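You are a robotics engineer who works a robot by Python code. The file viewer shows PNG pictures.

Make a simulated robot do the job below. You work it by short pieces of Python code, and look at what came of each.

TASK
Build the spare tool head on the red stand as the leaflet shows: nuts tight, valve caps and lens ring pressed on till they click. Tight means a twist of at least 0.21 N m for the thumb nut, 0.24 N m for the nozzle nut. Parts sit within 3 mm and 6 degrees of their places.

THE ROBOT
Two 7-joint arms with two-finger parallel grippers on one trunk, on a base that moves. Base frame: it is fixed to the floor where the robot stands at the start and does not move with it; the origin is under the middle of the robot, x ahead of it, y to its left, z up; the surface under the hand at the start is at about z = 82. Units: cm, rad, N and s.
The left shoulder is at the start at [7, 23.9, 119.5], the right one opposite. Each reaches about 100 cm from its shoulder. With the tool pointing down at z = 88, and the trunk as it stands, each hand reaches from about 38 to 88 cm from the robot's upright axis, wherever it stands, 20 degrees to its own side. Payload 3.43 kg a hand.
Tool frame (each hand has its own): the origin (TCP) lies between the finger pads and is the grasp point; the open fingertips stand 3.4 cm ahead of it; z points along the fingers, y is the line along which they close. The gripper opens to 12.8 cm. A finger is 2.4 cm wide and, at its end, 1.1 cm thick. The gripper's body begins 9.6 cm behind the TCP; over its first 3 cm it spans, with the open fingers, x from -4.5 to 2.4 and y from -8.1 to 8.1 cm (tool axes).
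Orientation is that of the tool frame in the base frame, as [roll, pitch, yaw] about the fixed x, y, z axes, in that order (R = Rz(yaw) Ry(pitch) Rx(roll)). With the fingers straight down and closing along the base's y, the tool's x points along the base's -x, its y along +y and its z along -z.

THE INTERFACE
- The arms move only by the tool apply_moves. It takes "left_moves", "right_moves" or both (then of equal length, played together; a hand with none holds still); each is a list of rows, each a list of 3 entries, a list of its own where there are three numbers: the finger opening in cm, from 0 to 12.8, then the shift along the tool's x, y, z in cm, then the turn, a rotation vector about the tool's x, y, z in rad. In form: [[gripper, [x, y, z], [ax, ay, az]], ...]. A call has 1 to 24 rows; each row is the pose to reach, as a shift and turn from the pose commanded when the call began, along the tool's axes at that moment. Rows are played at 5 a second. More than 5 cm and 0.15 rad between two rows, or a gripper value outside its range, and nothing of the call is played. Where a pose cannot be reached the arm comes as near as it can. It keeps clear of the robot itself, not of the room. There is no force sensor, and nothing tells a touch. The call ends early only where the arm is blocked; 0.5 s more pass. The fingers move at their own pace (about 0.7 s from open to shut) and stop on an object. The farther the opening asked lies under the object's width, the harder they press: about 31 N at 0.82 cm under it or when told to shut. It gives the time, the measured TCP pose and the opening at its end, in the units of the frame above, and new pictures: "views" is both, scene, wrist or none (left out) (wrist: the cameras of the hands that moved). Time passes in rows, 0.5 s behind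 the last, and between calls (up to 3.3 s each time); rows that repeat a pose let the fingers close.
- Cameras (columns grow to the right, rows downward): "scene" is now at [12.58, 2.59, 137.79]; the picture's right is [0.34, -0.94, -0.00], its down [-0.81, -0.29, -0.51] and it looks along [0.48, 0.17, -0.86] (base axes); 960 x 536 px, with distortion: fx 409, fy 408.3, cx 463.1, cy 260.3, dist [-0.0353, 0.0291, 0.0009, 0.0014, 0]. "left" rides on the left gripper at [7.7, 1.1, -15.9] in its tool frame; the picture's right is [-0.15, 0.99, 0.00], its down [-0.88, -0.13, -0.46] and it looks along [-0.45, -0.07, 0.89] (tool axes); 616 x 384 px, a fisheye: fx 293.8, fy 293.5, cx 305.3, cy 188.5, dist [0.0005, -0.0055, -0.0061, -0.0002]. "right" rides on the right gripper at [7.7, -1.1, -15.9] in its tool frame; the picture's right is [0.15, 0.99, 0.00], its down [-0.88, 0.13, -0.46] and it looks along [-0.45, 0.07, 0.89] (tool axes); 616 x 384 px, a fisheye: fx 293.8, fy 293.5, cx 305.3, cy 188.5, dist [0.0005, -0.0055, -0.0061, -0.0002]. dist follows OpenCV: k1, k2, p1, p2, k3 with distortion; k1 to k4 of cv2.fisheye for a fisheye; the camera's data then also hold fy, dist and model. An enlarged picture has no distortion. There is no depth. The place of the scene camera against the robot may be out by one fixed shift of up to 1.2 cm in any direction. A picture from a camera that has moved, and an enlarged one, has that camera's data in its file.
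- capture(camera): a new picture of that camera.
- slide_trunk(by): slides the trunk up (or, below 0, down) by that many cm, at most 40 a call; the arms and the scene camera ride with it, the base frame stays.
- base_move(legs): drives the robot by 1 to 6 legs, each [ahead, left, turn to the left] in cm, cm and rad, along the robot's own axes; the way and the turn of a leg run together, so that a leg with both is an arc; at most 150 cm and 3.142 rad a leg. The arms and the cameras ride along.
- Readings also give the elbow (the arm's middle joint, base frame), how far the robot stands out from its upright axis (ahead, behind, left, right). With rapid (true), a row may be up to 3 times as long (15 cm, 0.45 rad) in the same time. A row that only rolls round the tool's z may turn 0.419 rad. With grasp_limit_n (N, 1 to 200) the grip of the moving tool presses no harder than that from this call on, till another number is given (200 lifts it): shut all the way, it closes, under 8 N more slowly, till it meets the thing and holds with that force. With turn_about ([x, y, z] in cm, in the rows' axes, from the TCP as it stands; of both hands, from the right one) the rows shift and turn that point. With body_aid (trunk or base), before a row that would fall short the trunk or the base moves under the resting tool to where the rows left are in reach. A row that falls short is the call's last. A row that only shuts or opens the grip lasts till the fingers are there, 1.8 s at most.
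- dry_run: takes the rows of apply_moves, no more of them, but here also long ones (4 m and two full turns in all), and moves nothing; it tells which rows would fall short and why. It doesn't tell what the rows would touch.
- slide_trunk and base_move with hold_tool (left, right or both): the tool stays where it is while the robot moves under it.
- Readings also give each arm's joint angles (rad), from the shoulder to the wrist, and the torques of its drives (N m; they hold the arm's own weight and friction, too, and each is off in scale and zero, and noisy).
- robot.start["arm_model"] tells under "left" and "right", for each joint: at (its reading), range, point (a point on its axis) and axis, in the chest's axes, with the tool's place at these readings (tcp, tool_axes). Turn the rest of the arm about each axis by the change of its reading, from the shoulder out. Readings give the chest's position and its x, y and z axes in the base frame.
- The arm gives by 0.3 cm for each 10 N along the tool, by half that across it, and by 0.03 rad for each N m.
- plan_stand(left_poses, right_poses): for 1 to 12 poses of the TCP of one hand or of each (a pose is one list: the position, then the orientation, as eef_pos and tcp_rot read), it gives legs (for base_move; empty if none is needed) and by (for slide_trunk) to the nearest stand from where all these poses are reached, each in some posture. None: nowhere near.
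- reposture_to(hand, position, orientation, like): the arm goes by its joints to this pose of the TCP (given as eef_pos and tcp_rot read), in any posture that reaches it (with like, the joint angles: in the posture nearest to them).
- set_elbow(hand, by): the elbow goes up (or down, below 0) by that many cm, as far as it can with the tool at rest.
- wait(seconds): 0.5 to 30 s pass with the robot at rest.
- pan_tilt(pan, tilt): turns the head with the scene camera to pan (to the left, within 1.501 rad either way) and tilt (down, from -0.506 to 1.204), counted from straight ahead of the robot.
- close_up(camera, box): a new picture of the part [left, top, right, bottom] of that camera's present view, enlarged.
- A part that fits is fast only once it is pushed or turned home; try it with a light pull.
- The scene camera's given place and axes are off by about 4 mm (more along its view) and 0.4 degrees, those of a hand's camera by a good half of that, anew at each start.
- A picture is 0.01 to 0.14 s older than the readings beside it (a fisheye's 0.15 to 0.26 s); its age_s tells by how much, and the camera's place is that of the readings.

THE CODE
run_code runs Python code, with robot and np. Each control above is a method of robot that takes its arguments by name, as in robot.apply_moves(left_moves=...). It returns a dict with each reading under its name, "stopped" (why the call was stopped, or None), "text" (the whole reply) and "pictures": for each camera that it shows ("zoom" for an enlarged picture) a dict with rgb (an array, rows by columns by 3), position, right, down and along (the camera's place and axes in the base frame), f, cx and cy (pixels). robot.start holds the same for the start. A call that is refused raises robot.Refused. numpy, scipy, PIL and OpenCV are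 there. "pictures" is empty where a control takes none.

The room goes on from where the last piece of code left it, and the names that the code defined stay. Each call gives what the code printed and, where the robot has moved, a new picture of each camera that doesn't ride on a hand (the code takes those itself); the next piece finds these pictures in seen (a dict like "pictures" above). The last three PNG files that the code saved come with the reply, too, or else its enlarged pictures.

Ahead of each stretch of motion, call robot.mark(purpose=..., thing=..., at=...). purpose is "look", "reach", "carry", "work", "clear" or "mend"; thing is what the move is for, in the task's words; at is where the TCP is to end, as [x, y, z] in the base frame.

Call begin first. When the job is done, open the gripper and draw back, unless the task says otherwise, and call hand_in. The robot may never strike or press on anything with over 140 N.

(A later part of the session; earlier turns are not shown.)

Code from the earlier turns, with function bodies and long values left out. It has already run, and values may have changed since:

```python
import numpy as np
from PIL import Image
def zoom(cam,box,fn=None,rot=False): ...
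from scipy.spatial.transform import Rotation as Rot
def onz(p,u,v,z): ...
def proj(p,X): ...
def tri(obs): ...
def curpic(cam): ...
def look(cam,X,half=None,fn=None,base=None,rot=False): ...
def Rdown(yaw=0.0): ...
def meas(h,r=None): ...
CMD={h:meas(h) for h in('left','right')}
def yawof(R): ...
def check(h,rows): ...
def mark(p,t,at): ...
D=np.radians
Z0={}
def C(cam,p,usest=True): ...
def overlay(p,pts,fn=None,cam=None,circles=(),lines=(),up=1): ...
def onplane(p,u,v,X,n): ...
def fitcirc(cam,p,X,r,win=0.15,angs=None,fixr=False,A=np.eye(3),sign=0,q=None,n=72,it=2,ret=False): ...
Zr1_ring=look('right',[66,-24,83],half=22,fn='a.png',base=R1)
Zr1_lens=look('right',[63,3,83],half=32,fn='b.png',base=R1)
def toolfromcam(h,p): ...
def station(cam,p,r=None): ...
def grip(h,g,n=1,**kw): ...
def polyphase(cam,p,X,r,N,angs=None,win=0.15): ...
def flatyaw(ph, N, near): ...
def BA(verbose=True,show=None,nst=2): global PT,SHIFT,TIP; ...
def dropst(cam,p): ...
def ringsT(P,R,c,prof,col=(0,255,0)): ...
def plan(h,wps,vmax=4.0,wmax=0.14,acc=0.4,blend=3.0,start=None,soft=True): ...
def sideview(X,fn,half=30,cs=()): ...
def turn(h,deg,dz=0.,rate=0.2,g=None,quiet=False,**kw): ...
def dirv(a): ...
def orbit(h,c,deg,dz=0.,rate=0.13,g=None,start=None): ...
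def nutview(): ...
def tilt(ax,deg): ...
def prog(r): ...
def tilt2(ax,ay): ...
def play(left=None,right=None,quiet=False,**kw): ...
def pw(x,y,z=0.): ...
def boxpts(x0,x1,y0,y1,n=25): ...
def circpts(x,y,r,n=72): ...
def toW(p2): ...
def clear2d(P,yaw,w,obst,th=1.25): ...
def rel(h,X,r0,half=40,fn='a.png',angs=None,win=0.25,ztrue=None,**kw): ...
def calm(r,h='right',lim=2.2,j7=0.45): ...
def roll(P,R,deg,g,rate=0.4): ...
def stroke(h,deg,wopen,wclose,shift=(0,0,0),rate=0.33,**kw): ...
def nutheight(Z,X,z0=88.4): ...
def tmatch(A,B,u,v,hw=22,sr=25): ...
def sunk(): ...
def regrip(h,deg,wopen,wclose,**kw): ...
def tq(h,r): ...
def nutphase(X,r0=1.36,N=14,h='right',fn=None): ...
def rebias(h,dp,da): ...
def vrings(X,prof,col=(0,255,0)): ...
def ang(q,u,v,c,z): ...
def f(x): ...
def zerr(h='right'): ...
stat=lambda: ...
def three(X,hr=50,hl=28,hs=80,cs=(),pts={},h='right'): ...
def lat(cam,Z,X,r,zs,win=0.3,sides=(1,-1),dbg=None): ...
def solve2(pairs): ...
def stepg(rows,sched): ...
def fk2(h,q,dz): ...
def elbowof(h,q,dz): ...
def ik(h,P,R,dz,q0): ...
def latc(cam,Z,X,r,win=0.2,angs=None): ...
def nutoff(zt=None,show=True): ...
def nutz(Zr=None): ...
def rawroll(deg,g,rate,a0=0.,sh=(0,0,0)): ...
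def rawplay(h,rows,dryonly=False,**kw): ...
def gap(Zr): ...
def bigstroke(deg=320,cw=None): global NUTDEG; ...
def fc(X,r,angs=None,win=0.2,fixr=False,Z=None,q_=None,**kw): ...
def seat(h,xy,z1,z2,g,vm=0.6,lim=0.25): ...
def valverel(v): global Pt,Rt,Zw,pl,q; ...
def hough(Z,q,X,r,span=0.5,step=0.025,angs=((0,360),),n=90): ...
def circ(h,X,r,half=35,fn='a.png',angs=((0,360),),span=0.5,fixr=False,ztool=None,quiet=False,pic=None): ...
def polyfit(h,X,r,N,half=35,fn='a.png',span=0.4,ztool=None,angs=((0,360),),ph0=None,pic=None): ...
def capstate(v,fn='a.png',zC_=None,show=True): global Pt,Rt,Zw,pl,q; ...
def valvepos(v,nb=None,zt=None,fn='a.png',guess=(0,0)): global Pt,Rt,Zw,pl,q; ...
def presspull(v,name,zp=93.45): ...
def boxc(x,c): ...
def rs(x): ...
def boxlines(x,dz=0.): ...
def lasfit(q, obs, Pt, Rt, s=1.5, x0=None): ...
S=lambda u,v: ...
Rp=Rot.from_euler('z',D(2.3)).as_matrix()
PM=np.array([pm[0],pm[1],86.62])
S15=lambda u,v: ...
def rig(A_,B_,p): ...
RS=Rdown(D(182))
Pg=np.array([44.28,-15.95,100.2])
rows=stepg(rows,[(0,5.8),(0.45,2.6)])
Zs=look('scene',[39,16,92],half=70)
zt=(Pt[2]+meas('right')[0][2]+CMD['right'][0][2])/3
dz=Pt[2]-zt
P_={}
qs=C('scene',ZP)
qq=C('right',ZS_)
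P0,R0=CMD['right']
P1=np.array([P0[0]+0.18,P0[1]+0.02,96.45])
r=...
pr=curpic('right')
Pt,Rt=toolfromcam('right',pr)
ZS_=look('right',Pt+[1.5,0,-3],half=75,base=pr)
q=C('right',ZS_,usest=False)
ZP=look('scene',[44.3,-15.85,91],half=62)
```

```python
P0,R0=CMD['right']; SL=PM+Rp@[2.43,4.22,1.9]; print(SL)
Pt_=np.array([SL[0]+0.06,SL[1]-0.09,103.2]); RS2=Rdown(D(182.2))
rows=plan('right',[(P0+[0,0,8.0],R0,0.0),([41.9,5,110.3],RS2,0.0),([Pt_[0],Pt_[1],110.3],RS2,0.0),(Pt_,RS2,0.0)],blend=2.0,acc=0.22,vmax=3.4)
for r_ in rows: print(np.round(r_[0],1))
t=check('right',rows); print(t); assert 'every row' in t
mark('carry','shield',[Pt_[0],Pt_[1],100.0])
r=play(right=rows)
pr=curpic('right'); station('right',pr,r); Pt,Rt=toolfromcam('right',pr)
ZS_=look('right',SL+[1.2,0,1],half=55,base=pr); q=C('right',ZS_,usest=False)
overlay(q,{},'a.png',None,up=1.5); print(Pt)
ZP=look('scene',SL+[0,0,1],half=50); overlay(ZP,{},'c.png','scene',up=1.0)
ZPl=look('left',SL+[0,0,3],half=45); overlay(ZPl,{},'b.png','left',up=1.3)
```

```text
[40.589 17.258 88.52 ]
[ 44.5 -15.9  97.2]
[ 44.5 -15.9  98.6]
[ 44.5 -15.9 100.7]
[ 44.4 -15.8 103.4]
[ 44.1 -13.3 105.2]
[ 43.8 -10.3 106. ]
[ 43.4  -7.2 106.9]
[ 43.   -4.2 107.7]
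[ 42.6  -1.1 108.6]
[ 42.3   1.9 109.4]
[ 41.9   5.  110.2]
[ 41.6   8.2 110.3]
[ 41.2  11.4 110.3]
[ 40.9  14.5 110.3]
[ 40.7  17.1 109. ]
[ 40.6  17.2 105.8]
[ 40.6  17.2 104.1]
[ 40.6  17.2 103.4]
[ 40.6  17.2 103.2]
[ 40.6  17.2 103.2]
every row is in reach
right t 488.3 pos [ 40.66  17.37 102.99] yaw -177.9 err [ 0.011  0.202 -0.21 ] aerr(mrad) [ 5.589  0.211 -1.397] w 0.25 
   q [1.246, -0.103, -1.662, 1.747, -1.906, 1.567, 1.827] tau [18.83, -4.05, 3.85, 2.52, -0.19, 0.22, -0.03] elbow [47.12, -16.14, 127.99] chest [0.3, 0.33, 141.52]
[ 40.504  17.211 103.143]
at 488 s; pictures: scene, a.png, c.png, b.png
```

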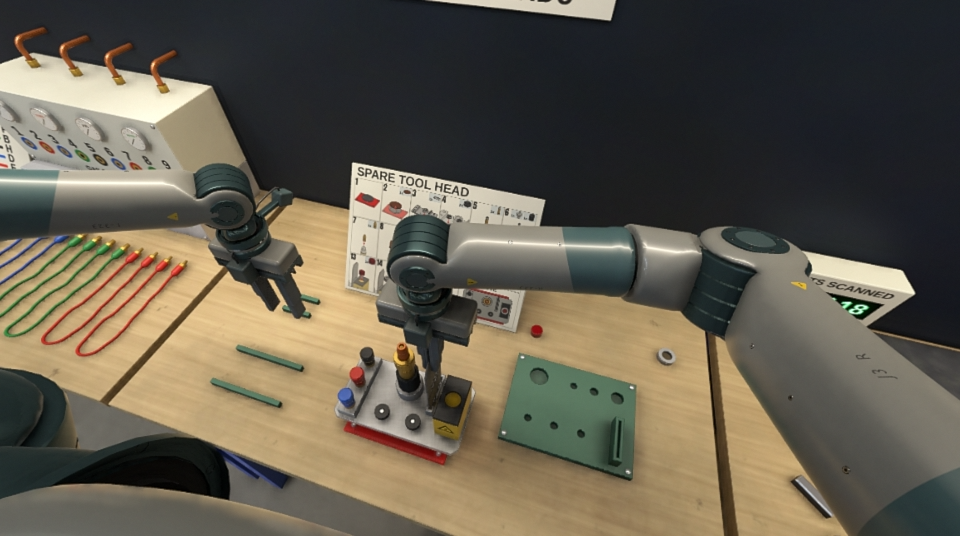

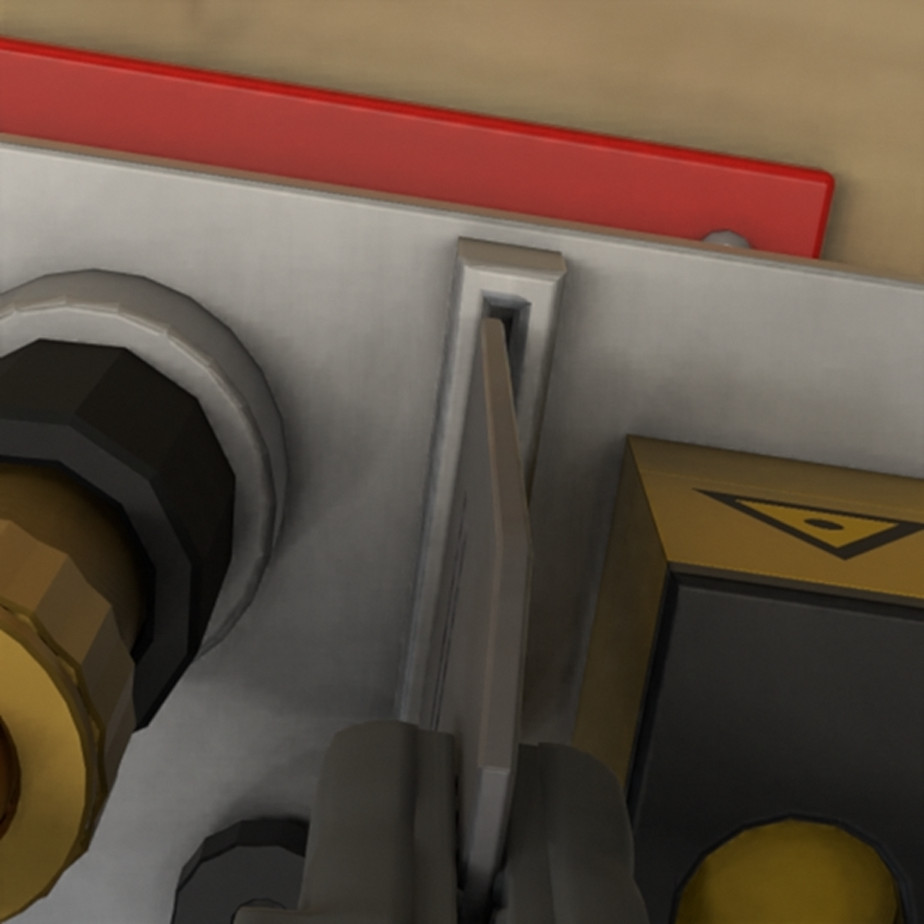

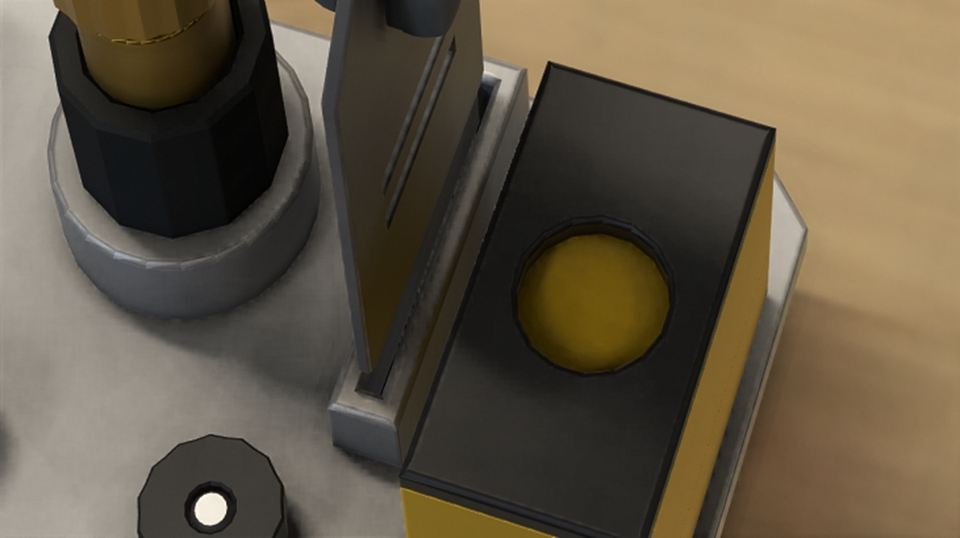

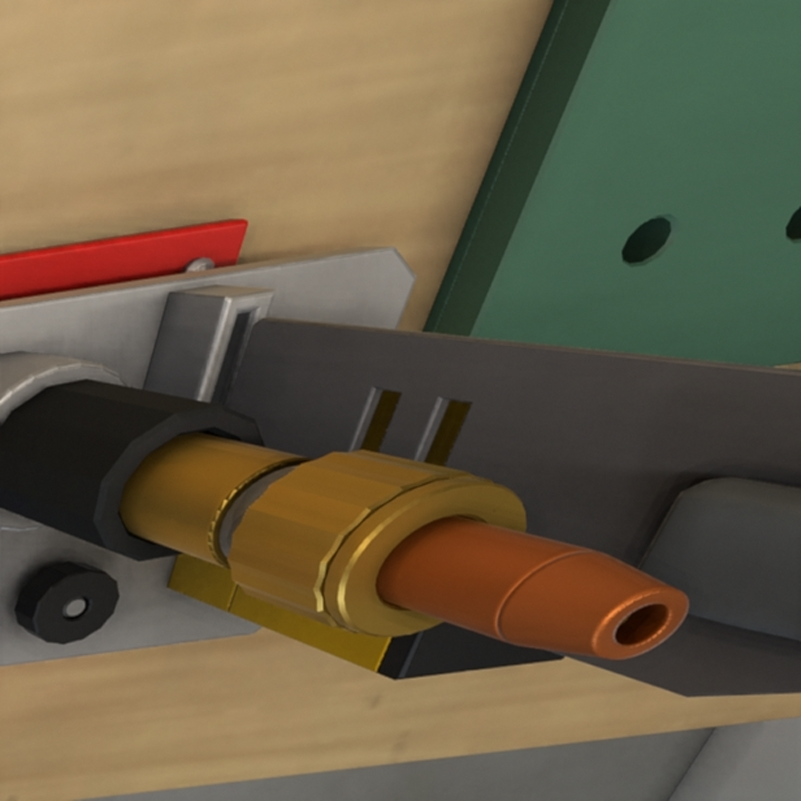

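```python
ql=C('left',ZPl); qs=C('scene',ZP)
ey=Rp@[0,1,0]
Xb=onplane(ql,*S(262,321),SL+ey*0.25,ey); Xo=onplane(ql,*S(237,312),SL+ey*0.28,ey); print('left: far bottom corner',Xb,'slot FL',Xo,'diff',Rp.T@(Xb-Xo))
zb=88.52+(Xb-Xo)[2]
zt=(Pt[2]+meas('right')[0][2]+CMD['right'][0][2])/3; dz=Pt[2]-zt
b=onz(q,*S15(493,319),zb+dz); o1=onz(q,*S15(481,289),88.52+dz); o2=onz(q,*S15(530,298),88.52+dz); i1=onz(q,*S15(490,303),88.4+dz); i2=onz(q,*S15(520,307),88.4+dz)
print('hand: far corner - slot far end',Rp.T@(b-(o1+o2)/2),'outer width',np.linalg.norm(o1-o2),'inner',np.linalg.norm(i1-i2),Rp.T@((i1+i2)/2-(o1+o2)/2),'in tool',Rt.T@(b-Pt))
n=onz(qs,365,371,zb); s1=onz(qs,355,391,88.52); s2=onz(qs,384,399,88.52); print('scene: near corner - slot near end',Rp.T@(n-(s1+s2)/2),np.linalg.norm(s1-s2))
print('zb',zb,'below TCP',zt-zb, 'tilt',Rot.from_matrix(Rt@RS2.T).as_rotvec()*1000)
```

```text
left: far bottom corner [43.747 17.635 89.591] slot FL [43.923 17.672 88.813] diff [-0.178 -0.03   0.778]
hand: far corner - slot far end [-0.22   0.139  0.778] outer width 0.6420242197383397 inner 0.3925380930493688 [-0.158 -0.02  -0.12 ] in tool [ 3.12   0.006 13.818]
scene: near corner - slot near end [0.13  0.092 0.778] 0.5748862136543518
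zb 89.297948973761 below TCP 13.812907883418632 tilt [ 3.99  -1.568  1.05 ]
at 488 s; pictures: none, as the robot has not moved
```

```python
P0,R0=CMD['right']; xy=P0[:2]+[0.04,-0.12]
r=play(right=plan('right',[([*xy,102.8],R0,0.0),([*xy,101.85],R0,0.0)],vmax=0.4,blend=0.15),quiet=True); tq('right',r)
if zerr()<0.2 and r['right_joint torques'][2]>2.6:
    r=play(right=plan('right',[([*xy,100.15],R0,0.0)],vmax=0.6),quiet=True); tq('right',r)
ZS_=look('right',SL+[1.2,0,1],half=55); overlay(ZS_,{},'a.png',None)
ZP=look('scene',SL+[0,0,1],half=50); overlay(ZP,{},'c.png','scene',up=1.0)
ZPl=look('left',SL+[0,0,3],half=45); overlay(ZPl,{},'b.png','left',up=1.0)
```

```text
t 489.7 yaw -177.7 w 0.25 tau [2.93, 2.41, 0.18, 0.61, -0.08] err [-0.079  0.042 -0.18 ] yawlag 1.6
t 491.1 yaw -177.7 w 0.25 tau [0.01, 2.09, -0.09, 0.26, -0.11] err [-0.009  0.122  0.27 ] yawlag 1.6
at 491 s; pictures: scene, a.png, c.png, b.png
```

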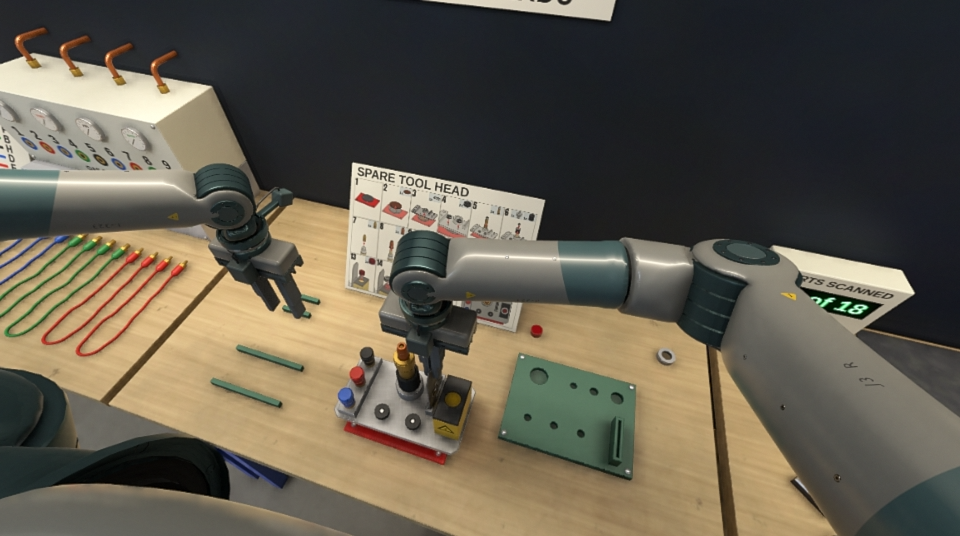

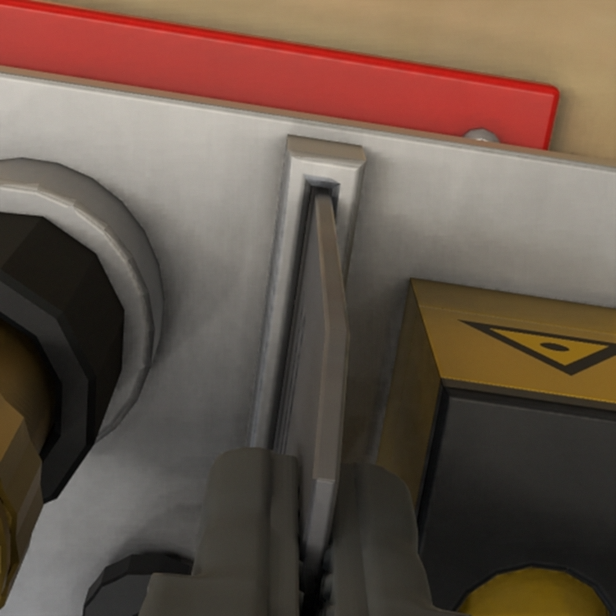

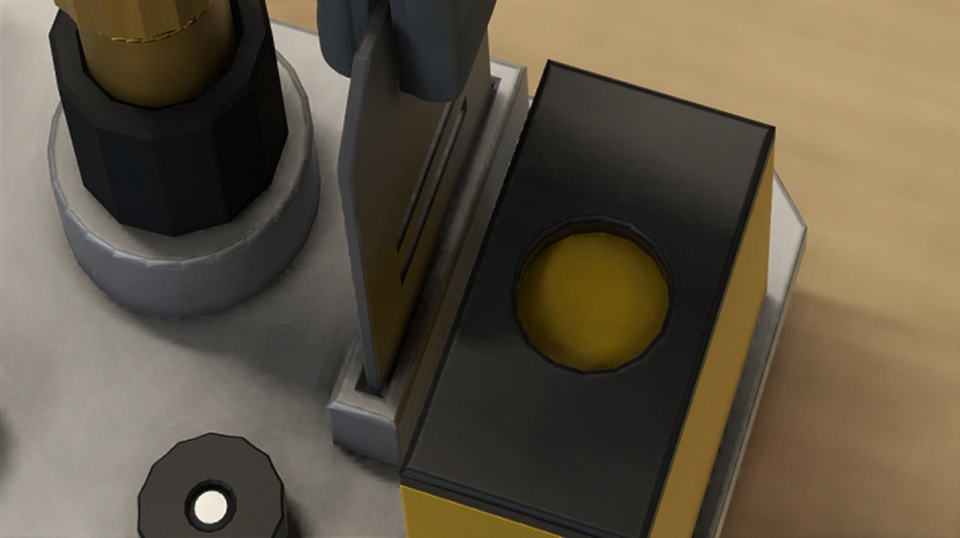

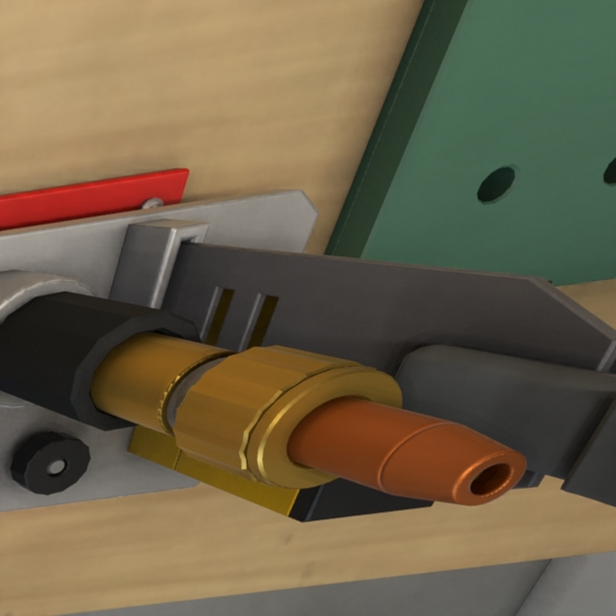

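```python
Zle=look('scene',[63,3,83],half=30); Zri=look('scene',[66,-24,83],half=30)
def crop(Z,X,w=150):
    u,v=proj(Z,X)[0].astype(int); return u,v
Image.fromarray(np.hstack([Zle['rgb'][:,240:720],Zri['rgb'][:,240:720]])).save('a.png')
Image.fromarray(np.hstack([Z0['lens','scene']['rgb'][:,240:720],Z0['ring','scene']['rgb'][:,240:720]])).save('b.png')
Image.fromarray(np.hstack([Zr1_lens['rgb'],Zr1_ring['rgb']])).save('c.png')
```

```text
at 491 s; pictures: a.png, b.png, c.png
```

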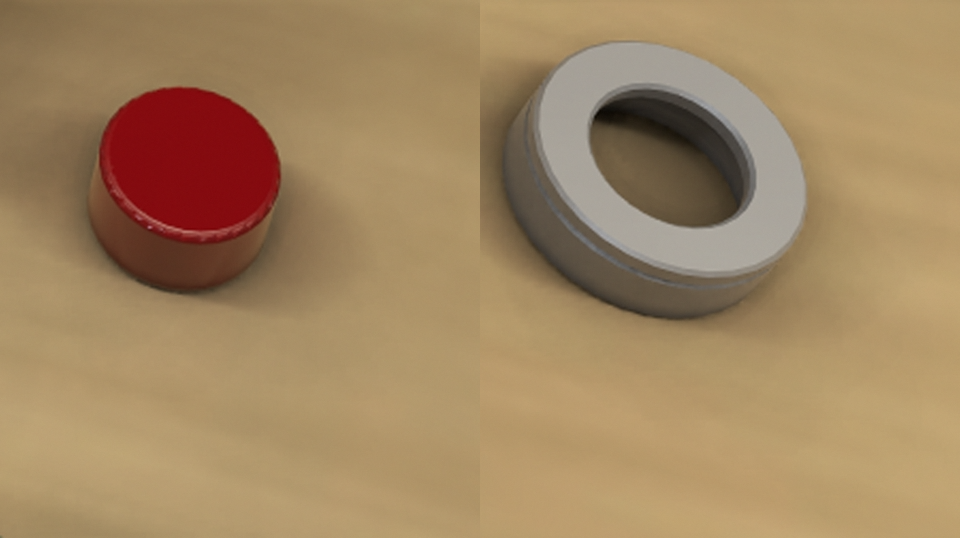

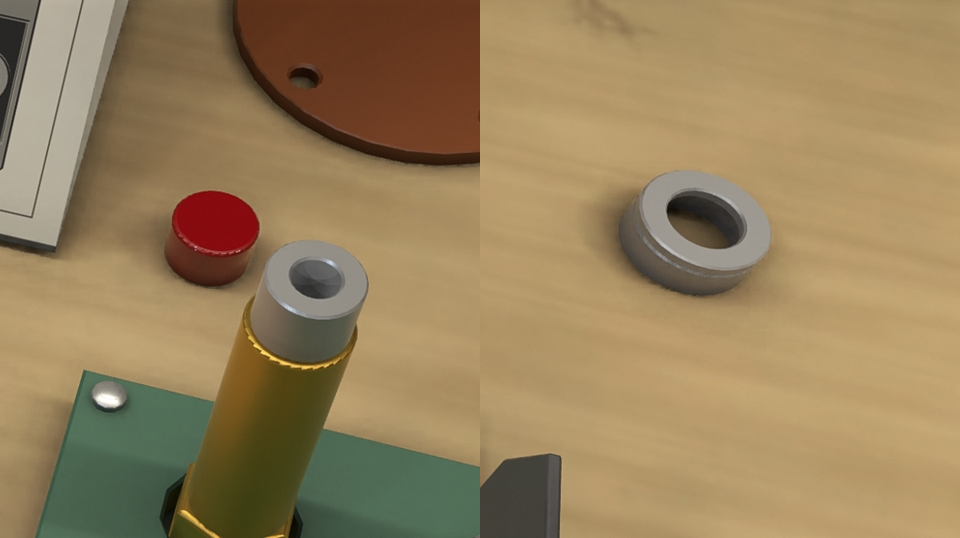

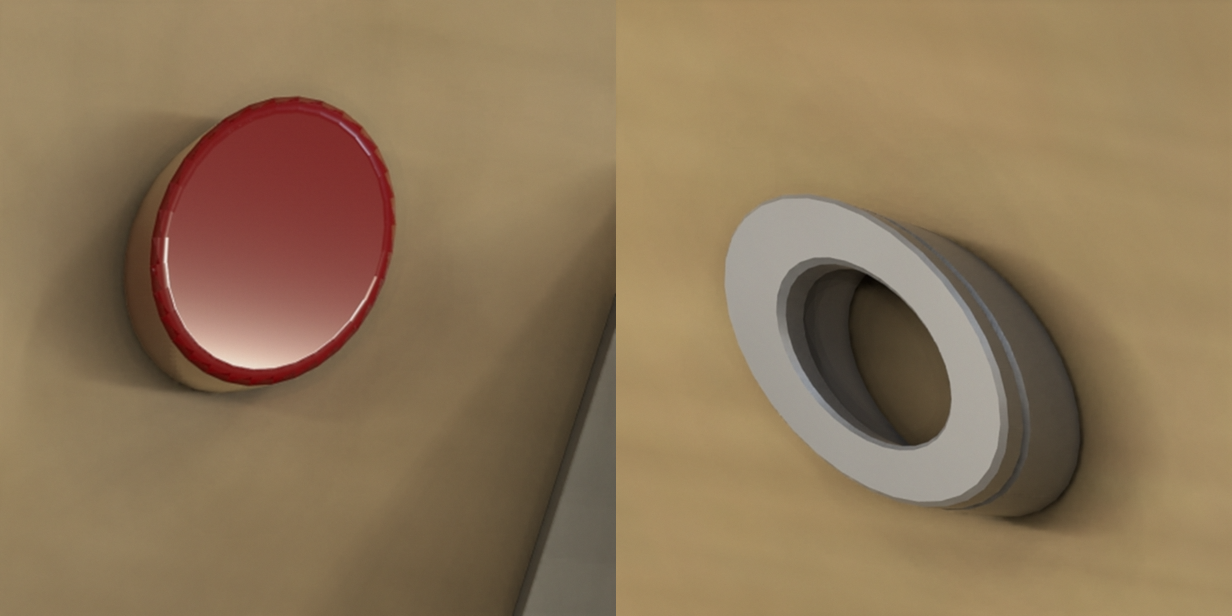

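```python
Xl_,e=tri([(C('scene',Zle),190+240,161),(C('scene',Z0['lens','scene']),215+240,221),(C('right',Zr1_lens),276,238)]); print('lens top',Xl_,e)
Xr_,e=tri([(C('scene',Zri),672-480+240,155),(C('scene',Z0['ring','scene']),706-480+240,218),(C('right',Zr1_ring),862-616,352)]); print('ring top',Xr_,e)
a=fitcirc('scene',Zle,Xl_-[0,0,0.1],1.28,win=0.15); print(a)
b=fitcirc('scene',Zle,[a[0][0],a[0][1],82.05],a[1],win=0.2,angs=[(110,250)],fixr=True); print(b)
c=fitcirc('scene',Zri,Xr_,1.9,win=0.15); print(c); c2=fitcirc('scene',Zri,Xr_,1.15,win=0.15); print(c2)
d_=fitcirc('scene',Zri,[c[0][0],c[0][1],82.0],1.98,win=0.15,angs=[(90,230)],fixr=True); print(d_)
im1=overlay(Zle,{},None,'scene',circles=[(a[0],a[1]),([a[0][0],a[0][1],82],a[1])]); im2=overlay(Zri,{},None,'scene',circles=[(c[0],c[1]),(c2[0],c2[1]),([c[0][0],c[0][1],82],1.98)])
Image.fromarray(np.hstack([im1[:,240:720],im2[:,240:720]])).save('a.png')
LE=a[0].copy(); LE[2]=Xl_[2]; RI=c[0].copy()
Zh=look('scene',PM+[0,0,7.6],half=30)
h1=fitcirc('scene',Zh,PM+[0,0,7.6],1.42,win=0.1); print(h1); overlay(Zh,{},'b.png','scene',circles=[(h1[0],h1[1])])
Z=zoom('scene',[345,252,405,300]); Image.fromarray(Z['rgb']).save('c.png')
```

```text
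lens top [63.315  2.695 83.559] [0.042, 0.041, 0.006]
ring top [ 66.572 -24.795  83.367] [0.027, 0.049, 0.022]
(array([63.37 ,  2.657, 83.459]), np.float64(1.2899438606503097), 0.008011252739502202)
(array([63.358,  2.622, 82.05 ]), np.float64(1.2899438606503097), 0.009880097832114649)
(array([ 66.523, -24.796,  83.367]), np.float64(1.7765965086501994), 0.011681592431464383)
(array([ 66.533, -24.795,  83.367]), np.float64(1.0527428770083251), 0.004078376003309311)
(array([ 66.773, -24.872,  82.   ]), 1.98, 0.010737057545638806)
(array([38.266, 12.945, 94.22 ]), np.float64(1.3501225630563773), 0.00879803818910382)
at 491 s; pictures: a.png, b.png, c.png
```

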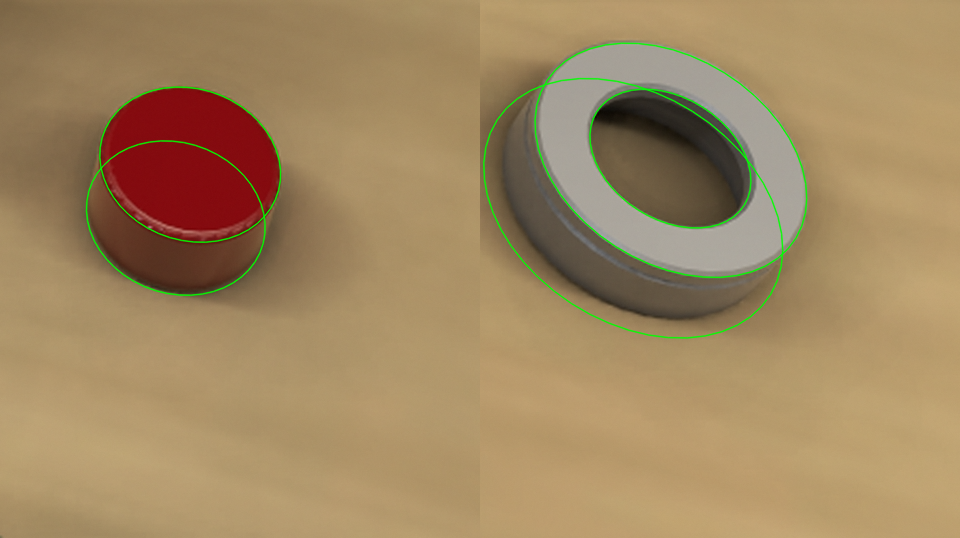

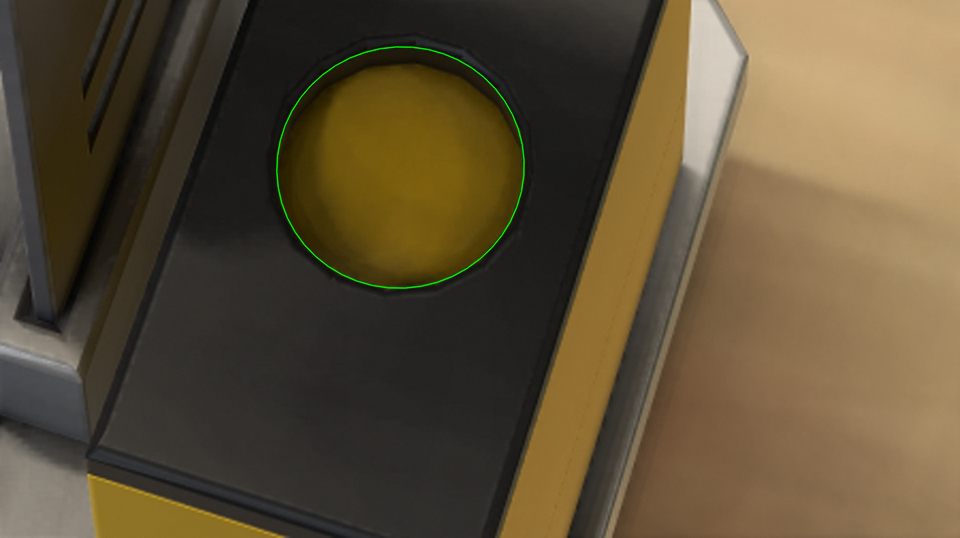

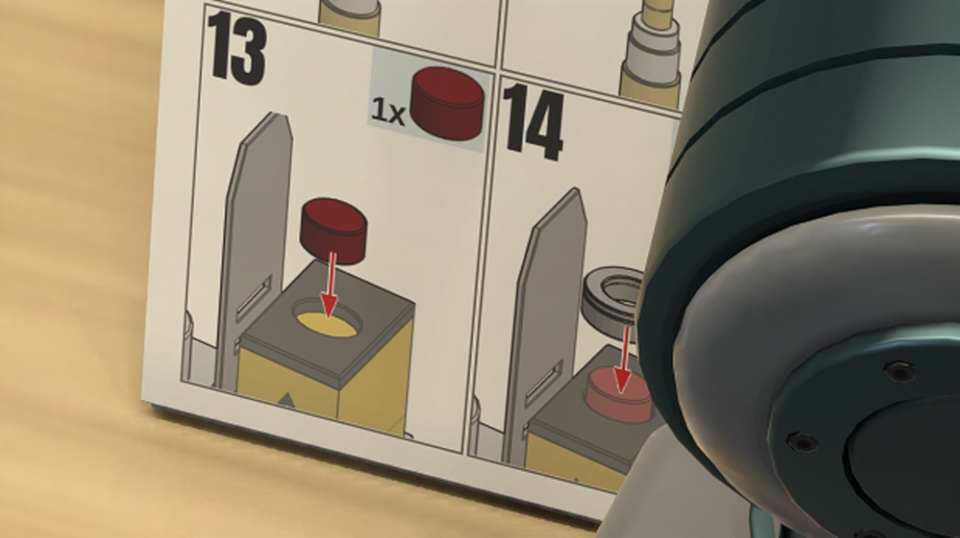

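```python
P0,R0=CMD['right']
mark('clear','shield',P0+[2,-1,5])
play(right=[(P0,R0,1.9)],quiet=True)
RQ=Rdown(D(92.3)); Pg=np.array([63.42,2.58,87.9])
rows=plan('right',[(P0+[0,0,5.3],R0,1.9),([Pg[0]-0.5,Pg[1]-0.3,96.5],RQ,4.2),(Pg,RQ,4.2)],blend=2.0,acc=0.3)
rows=stepg(rows,[(0,1.9),(0.4,4.2)])
for r_ in rows: print(np.round(r_[0],1),round(yawof(r_[1])),r_[2])
t=check('right',rows); print(t); assert 'every row' in t
mark('reach','lens',[Pg[0],Pg[1],86.1])
r=play(right=rows)
d=circ('right',[63.35,2.66,83.48],1.29,half=35,angs=((0,180),),span=0.4)
d1=circ('right',[63.35,2.66,83.56],1.17,half=35,fn='b.png',span=0.4)
Zs=look('scene',[39,17,93],half=70); overlay(Zs,{},'c.png','scene',up=1.0)
```

```text
[ 40.7  17.  101.3] -178 1.9
[ 40.7  17.  103.7] -178 1.9
[ 41.9  16.3 104.9] 177 1.9
[ 43.8  15.  104.2] 170 1.9
[ 45.8  13.7 103.4] 162 1.9
[ 47.8  12.4 102.6] 154 1.9
[ 49.7  11.  101.8] 146 1.9
[ 51.7   9.7 101. ] 138 1.9
[ 53.7   8.4 100.2] 130 4.2
[55.6  7.1 99.4] 122 4.2
[57.6  5.8 98.6] 114 4.2
[59.6  4.5 97.9] 106 4.2
[61.5  3.2 97.1] 98 4.2
[63.   2.4 95.1] 92 4.2
[63.2  2.5 91.2] 92 4.2
[63.4  2.5 89. ] 92 4.2
[63.4  2.6 88.1] 92 4.2
[63.4  2.6 87.9] 92 4.2
[63.4  2.6 87.9] 92 4.2
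every row is in reach
right t 495.9 pos [63.47  2.73 87.79] yaw 92.4 err [ 0.05  0.15 -0.11] aerr(mrad) [-2.981 -0.53   1.654] w 4.25 
   q [1.054, 0.086, -1.508, 1.107, -2.049, 1.36, 2.585] tau [22.26, -3.45, 1.94, 2.77, -0.2, 0.12, -0.06] elbow [44.4, -24.28, 120.32] chest [0.46, 0.26, 141.25]
circle-TCP [-0.037 -0.2   -4.383] r 1.281 e 0.015 hough [-0.045 -0.195]
circle-TCP [-0.04  -0.068 -4.303] r 1.128 e 0.003 hough [-0.095 -0.045]
at 496 s; pictures: scene, a.png, b.png, c.png
```

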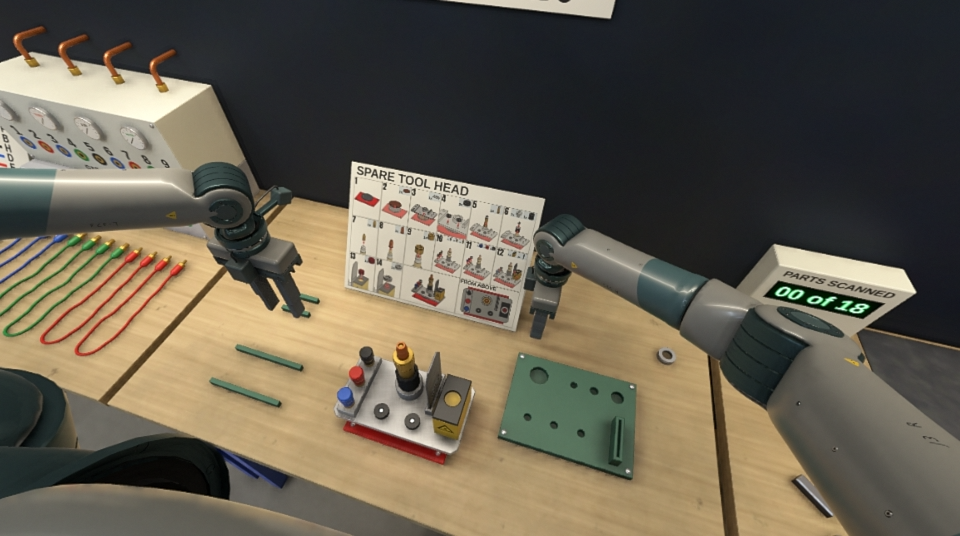

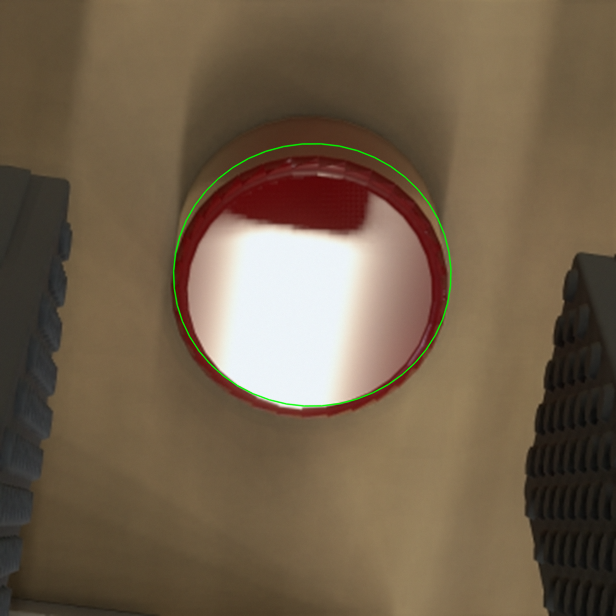

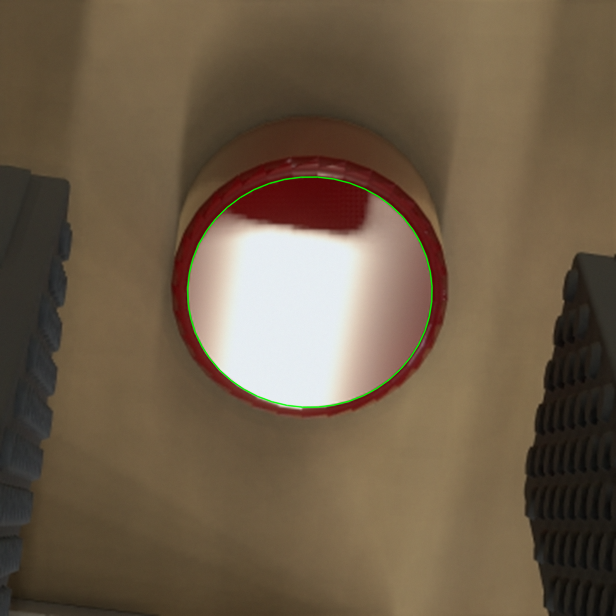

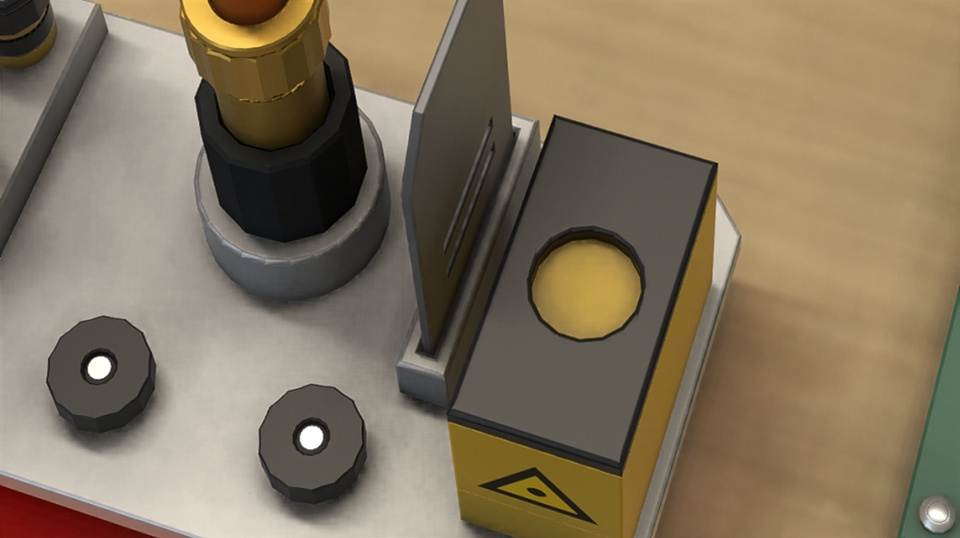

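```python
P0,R0=CMD['right']; P1=np.array([P0[0]-0.04,P0[1]-0.06,86.18])
r=play(right=plan('right',[(P1,R0,4.2)],vmax=1.3),quiet=True); tq('right',r)
r=grip('right',1.4,quiet=True,grasp_limit_n=18); tq('right',r)
if r['right_width']>2.8: r=grip('right',1.4,quiet=True); tq('right',r)
dl=circ('right',[63.35,2.66,83.56],1.13,half=35,fn='a.png',span=0.3); zLe=-dl[2]
R0=CMD['right'][1]; RQ2=Rdown(D(124)); HL=PM+[0,0,7.6]
P0=CMD['right'][0]; off=(RQ2@R0.T@dl)[:2]
Pt_=np.array([HL[0]+0.1-off[0],HL[1]-0.08-off[1],HL[2]+zLe+1.56+0.9]); print(Pt_)
rows=plan('right',[(P0+[0,0,5.0],R0,1.4),([44,8.5,101.0],RQ2,1.4),([Pt_[0],Pt_[1],100.8],RQ2,1.4),(Pt_,RQ2,1.4)],blend=2.5,acc=0.3)
for r_ in rows: print(np.round(r_[0],1),round(yawof(r_[1])))
print(check('right',rows))
```

```text
t 497.2 yaw 92.4 w 4.25 tau [1.33, 2.44, -0.12, 0.19, -0.2] err [-0.02  0.26 -0.05] yawlag 1.7
t 499.0 yaw 92.5 w 2.49 tau [1.39, 2.72, -0.08, 0.29, -0.06] err [-0.11  0.2  -0.05] yawlag 3.7
circle-TCP [-0.037  0.125 -2.622] r 1.153 e 0.004 hough [-0.045  0.14 ]
[38.527 12.777 99.302]
[63.4  2.5 87.3] 92
[63.3  2.5 89.5] 92
[61.6  3.1 92.1] 95
[58.5  4.  93.7] 100
[55.3  5.  95.3] 105
[52.2  6.  96.8] 111
[49.1  6.9 98.4] 116
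[ 45.9   7.9 100. ] 121
[ 42.8   9.5 100.9] 124
[ 39.9  11.7 100.9] 124
[ 38.5  12.8 100.3] 124
[38.5 12.8 99.5] 124
[38.5 12.8 99.3] 124
[38.5 12.8 99.3] 124
every row is in reach
at 499 s; pictures: scene, a.png
```

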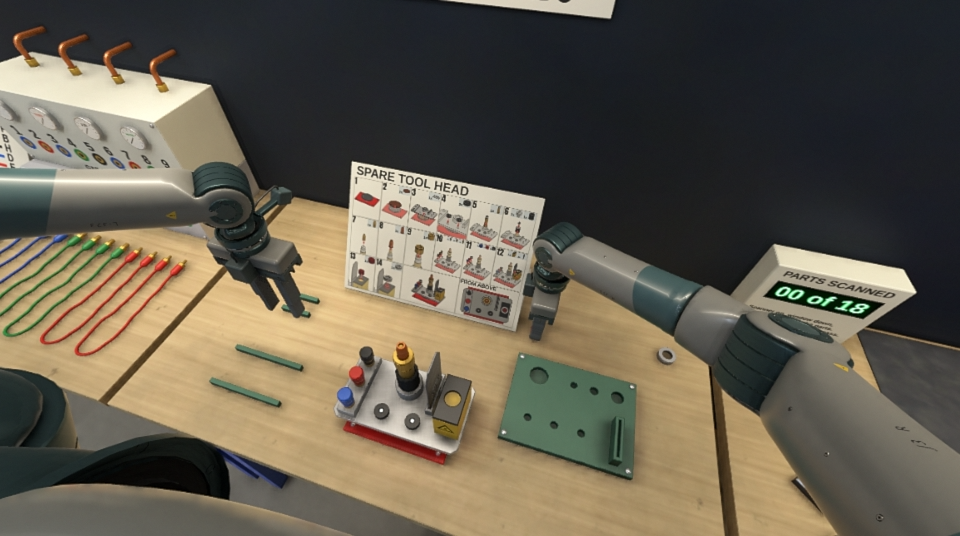

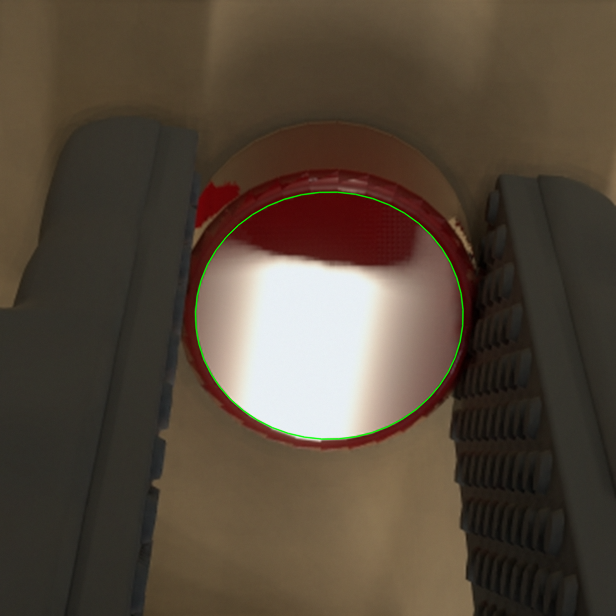

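```python
mark('carry','lens',[Pt_[0],Pt_[1],97.8])
r=play(right=rows)
pr=curpic('right'); station('right',pr,r); Pt,Rt=toolfromcam('right',pr)
Zw=look('right',HL+[0,0,0.6],half=80,base=pr); q=C('right',Zw,usest=False)
Zb=dict(q); Zb['rgb']=(255*(Zw['rgb']/255.)**0.6).astype(np.uint8); overlay(Zb,{},'a.png',None,up=1.5); print(Pt)
ZP=look('scene',HL+[0,0,1],half=45); overlay(ZP,{},'c.png','scene',up=1.0)
dl2=circ('right',HL,1.15,half=35,fn='b.png',span=0.3,ztool=zLe,pic=pr)
```

```text
right t 502.1 pos [38.24 12.85 99.22] yaw 123.9 err [-0.287  0.073 -0.082] aerr(mrad) [-1.311 -5.214 -1.608] w 2.47 
   q [1.094, -0.005, -1.632, 1.869, -2.051, 1.658, 2.848] tau [17.52, -4.05, 2.44, 2.53, -0.1, 0.1, -0.16] elbow [45.33, -20.44, 121.5] chest [0.51, 0.32, 141.29]
[38.209 12.897 99.244]
circle-TCP [-0.078  0.074 -2.622] r 1.166 e 0.006 hough [-0.066  0.097]
at 502 s; pictures: scene, a.png, c.png, b.png
```

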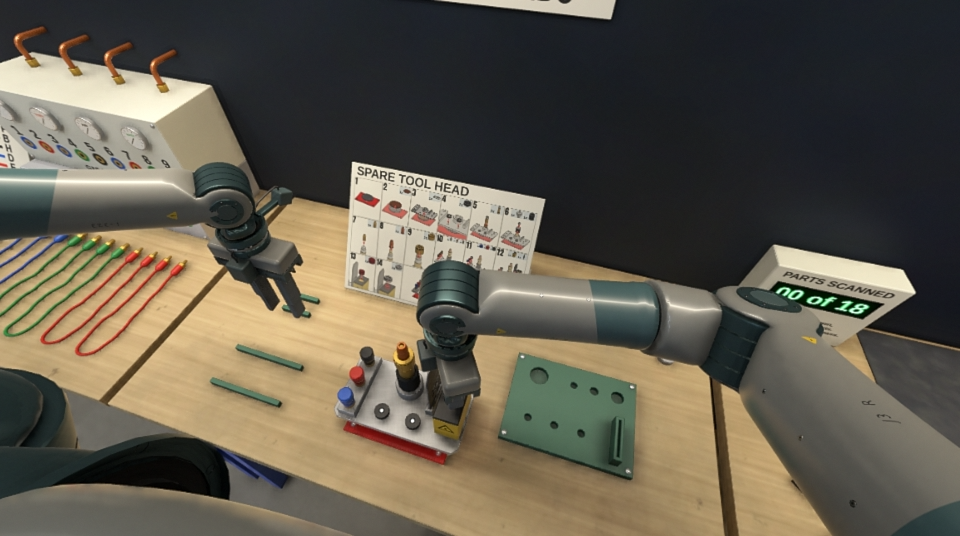

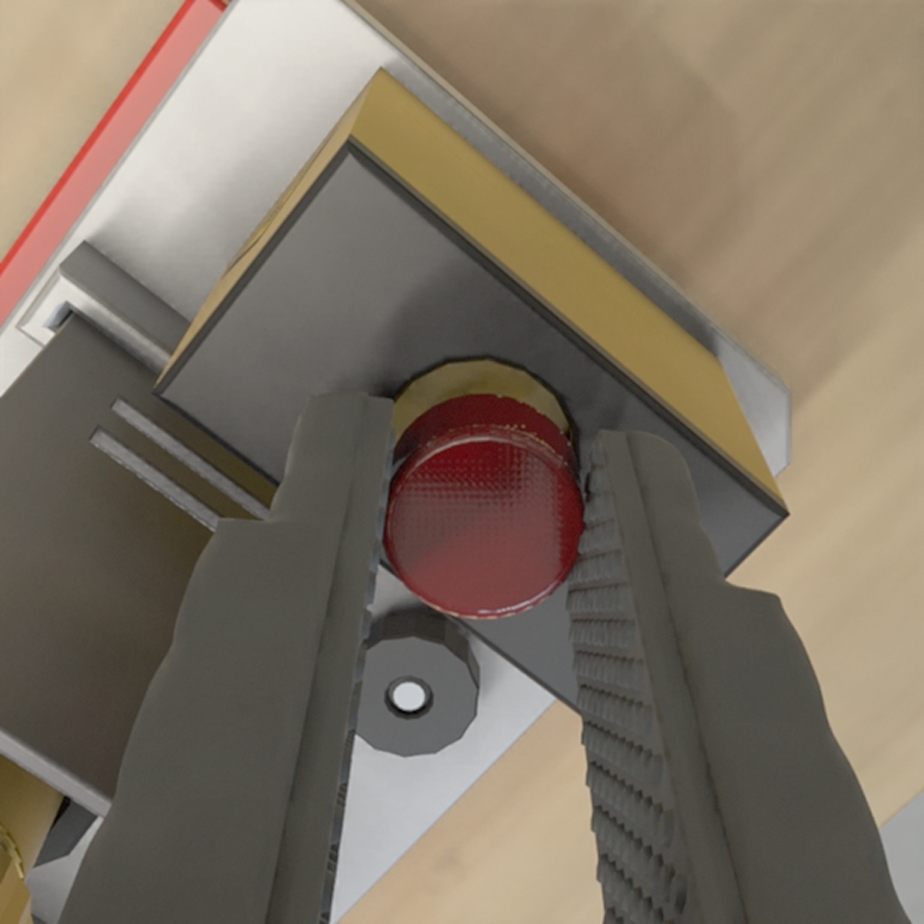

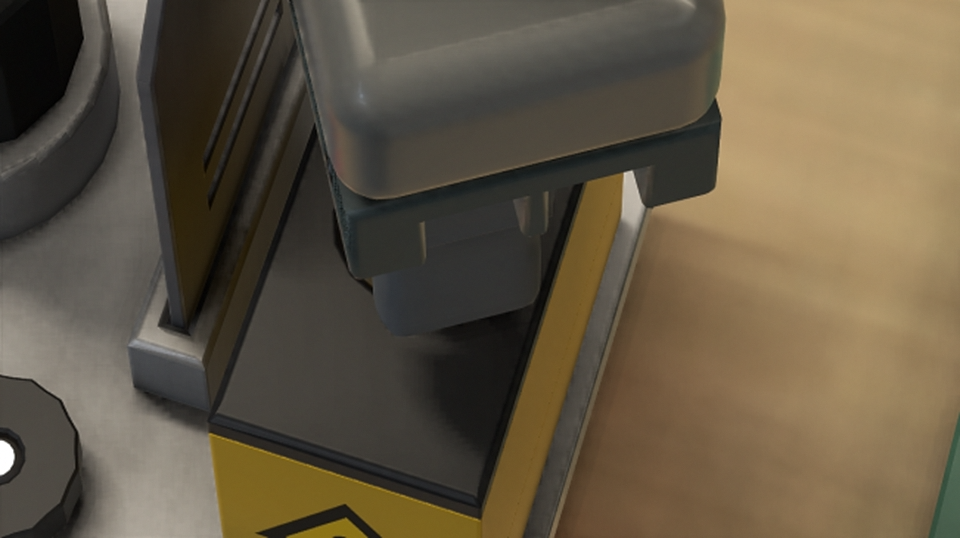

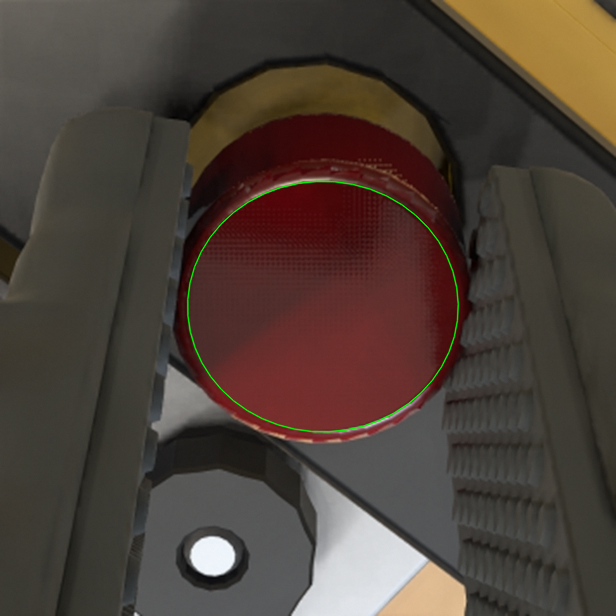

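```python
zt=(Pt[2]+meas('right')[0][2]+CMD['right'][0][2])/3; dz=Pt[2]-zt
cF=onz(q,*S15(165,396),94.22+dz); cN=onz(q,*S15(784,515),94.22+dz); cR_=onz(q,*S15(350,151),94.22+dz)
print('from corners',(cF+cN)/2-Pt,np.linalg.norm(cF-cR_),np.linalg.norm(cN-cR_))
cF=onz(q,*S15(153,391),94.1+dz); cN=onz(q,*S15(790,513),94.1+dz); print('outer',(cF+cN)/2-Pt,np.linalg.norm(cF-cN))
Zq=look('right',Pt+Rt@[0.3,0,4.2],half=30,base=pr); q2=C('right',Zq,usest=False); yw=124-180
Xh=(cF+cN)/2; Xh[2]=94.1+dz
h2,rh,e=fitcirc('right',Zq,Xh,1.36,win=0.1,q=q2,angs=[(yw-50,yw+50)],fixr=True); print('rim',h2-Pt,e)
lb,rl,e=fitcirc('right',Zq,Pt+dl2+[0,0,-1.5],1.29,win=0.1,q=q2,angs=[(yw-45,yw+45)],fixr=True); print('lens foot',lb-Pt,e)
overlay(q2,{},'a.png',None,circles=[(h2,rh),(lb,rl)])
```

```text
from corners [ 0.017  0.063 -5.035] 4.1956106772277275 7.787799844065314
outer [ 0.05   0.083 -5.155] 9.106382651251675
rim [ 0.031  0.118 -5.155] 0.006213293437323908
lens foot [-0.075  0.1   -4.122] 0.0019329313406908355
at 502 s; pictures: a.png
```

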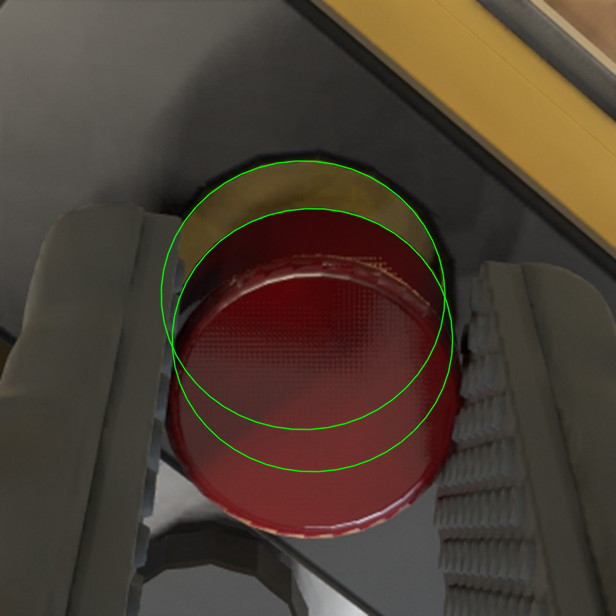

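```python
P0,R0=CMD['right']; xy=P0[:2]+[0.1,0.0]
r=play(right=plan('right',[([*xy,98.9],R0,1.4),([*xy,98.05],R0,1.4)],vmax=0.4,blend=0.15),quiet=True); tq('right',r)
Zq=look('right',meas('right')[0]+Rt@[0.3,0,3.6],half=40); Image.fromarray(Zq['rgb']).save('b.png')
if zerr()<0.2:
    r=play(right=plan('right',[([*xy,97.6],R0,1.4)],vmax=0.4),quiet=True); tq('right',r)
Zq=look('right',meas('right')[0]+Rt@[0.3,0,3.6],half=40); Image.fromarray(Zq['rgb']).save('a.png')
pr=curpic('right'); print(toolfromcam('right',pr)[0])
ZPl=look('left',HL,half=30); overlay(ZPl,{},'c.png','left',up=1.0)
```

```text
t 503.6 yaw 123.9 w 2.45 tau [2.02, 2.14, -0.46, 0.3, -0.18] err [-0.167  0.073 -0.01 ] yawlag -1.6
t 504.7 yaw 124.0 w 2.45 tau [2.34, 2.4, -0.66, 0.41, -0.2] err [-0.077  0.113  0.13 ] yawlag -0.6
[38.346 13.033 97.634]
at 505 s; pictures: scene, b.png, a.png, c.png
```

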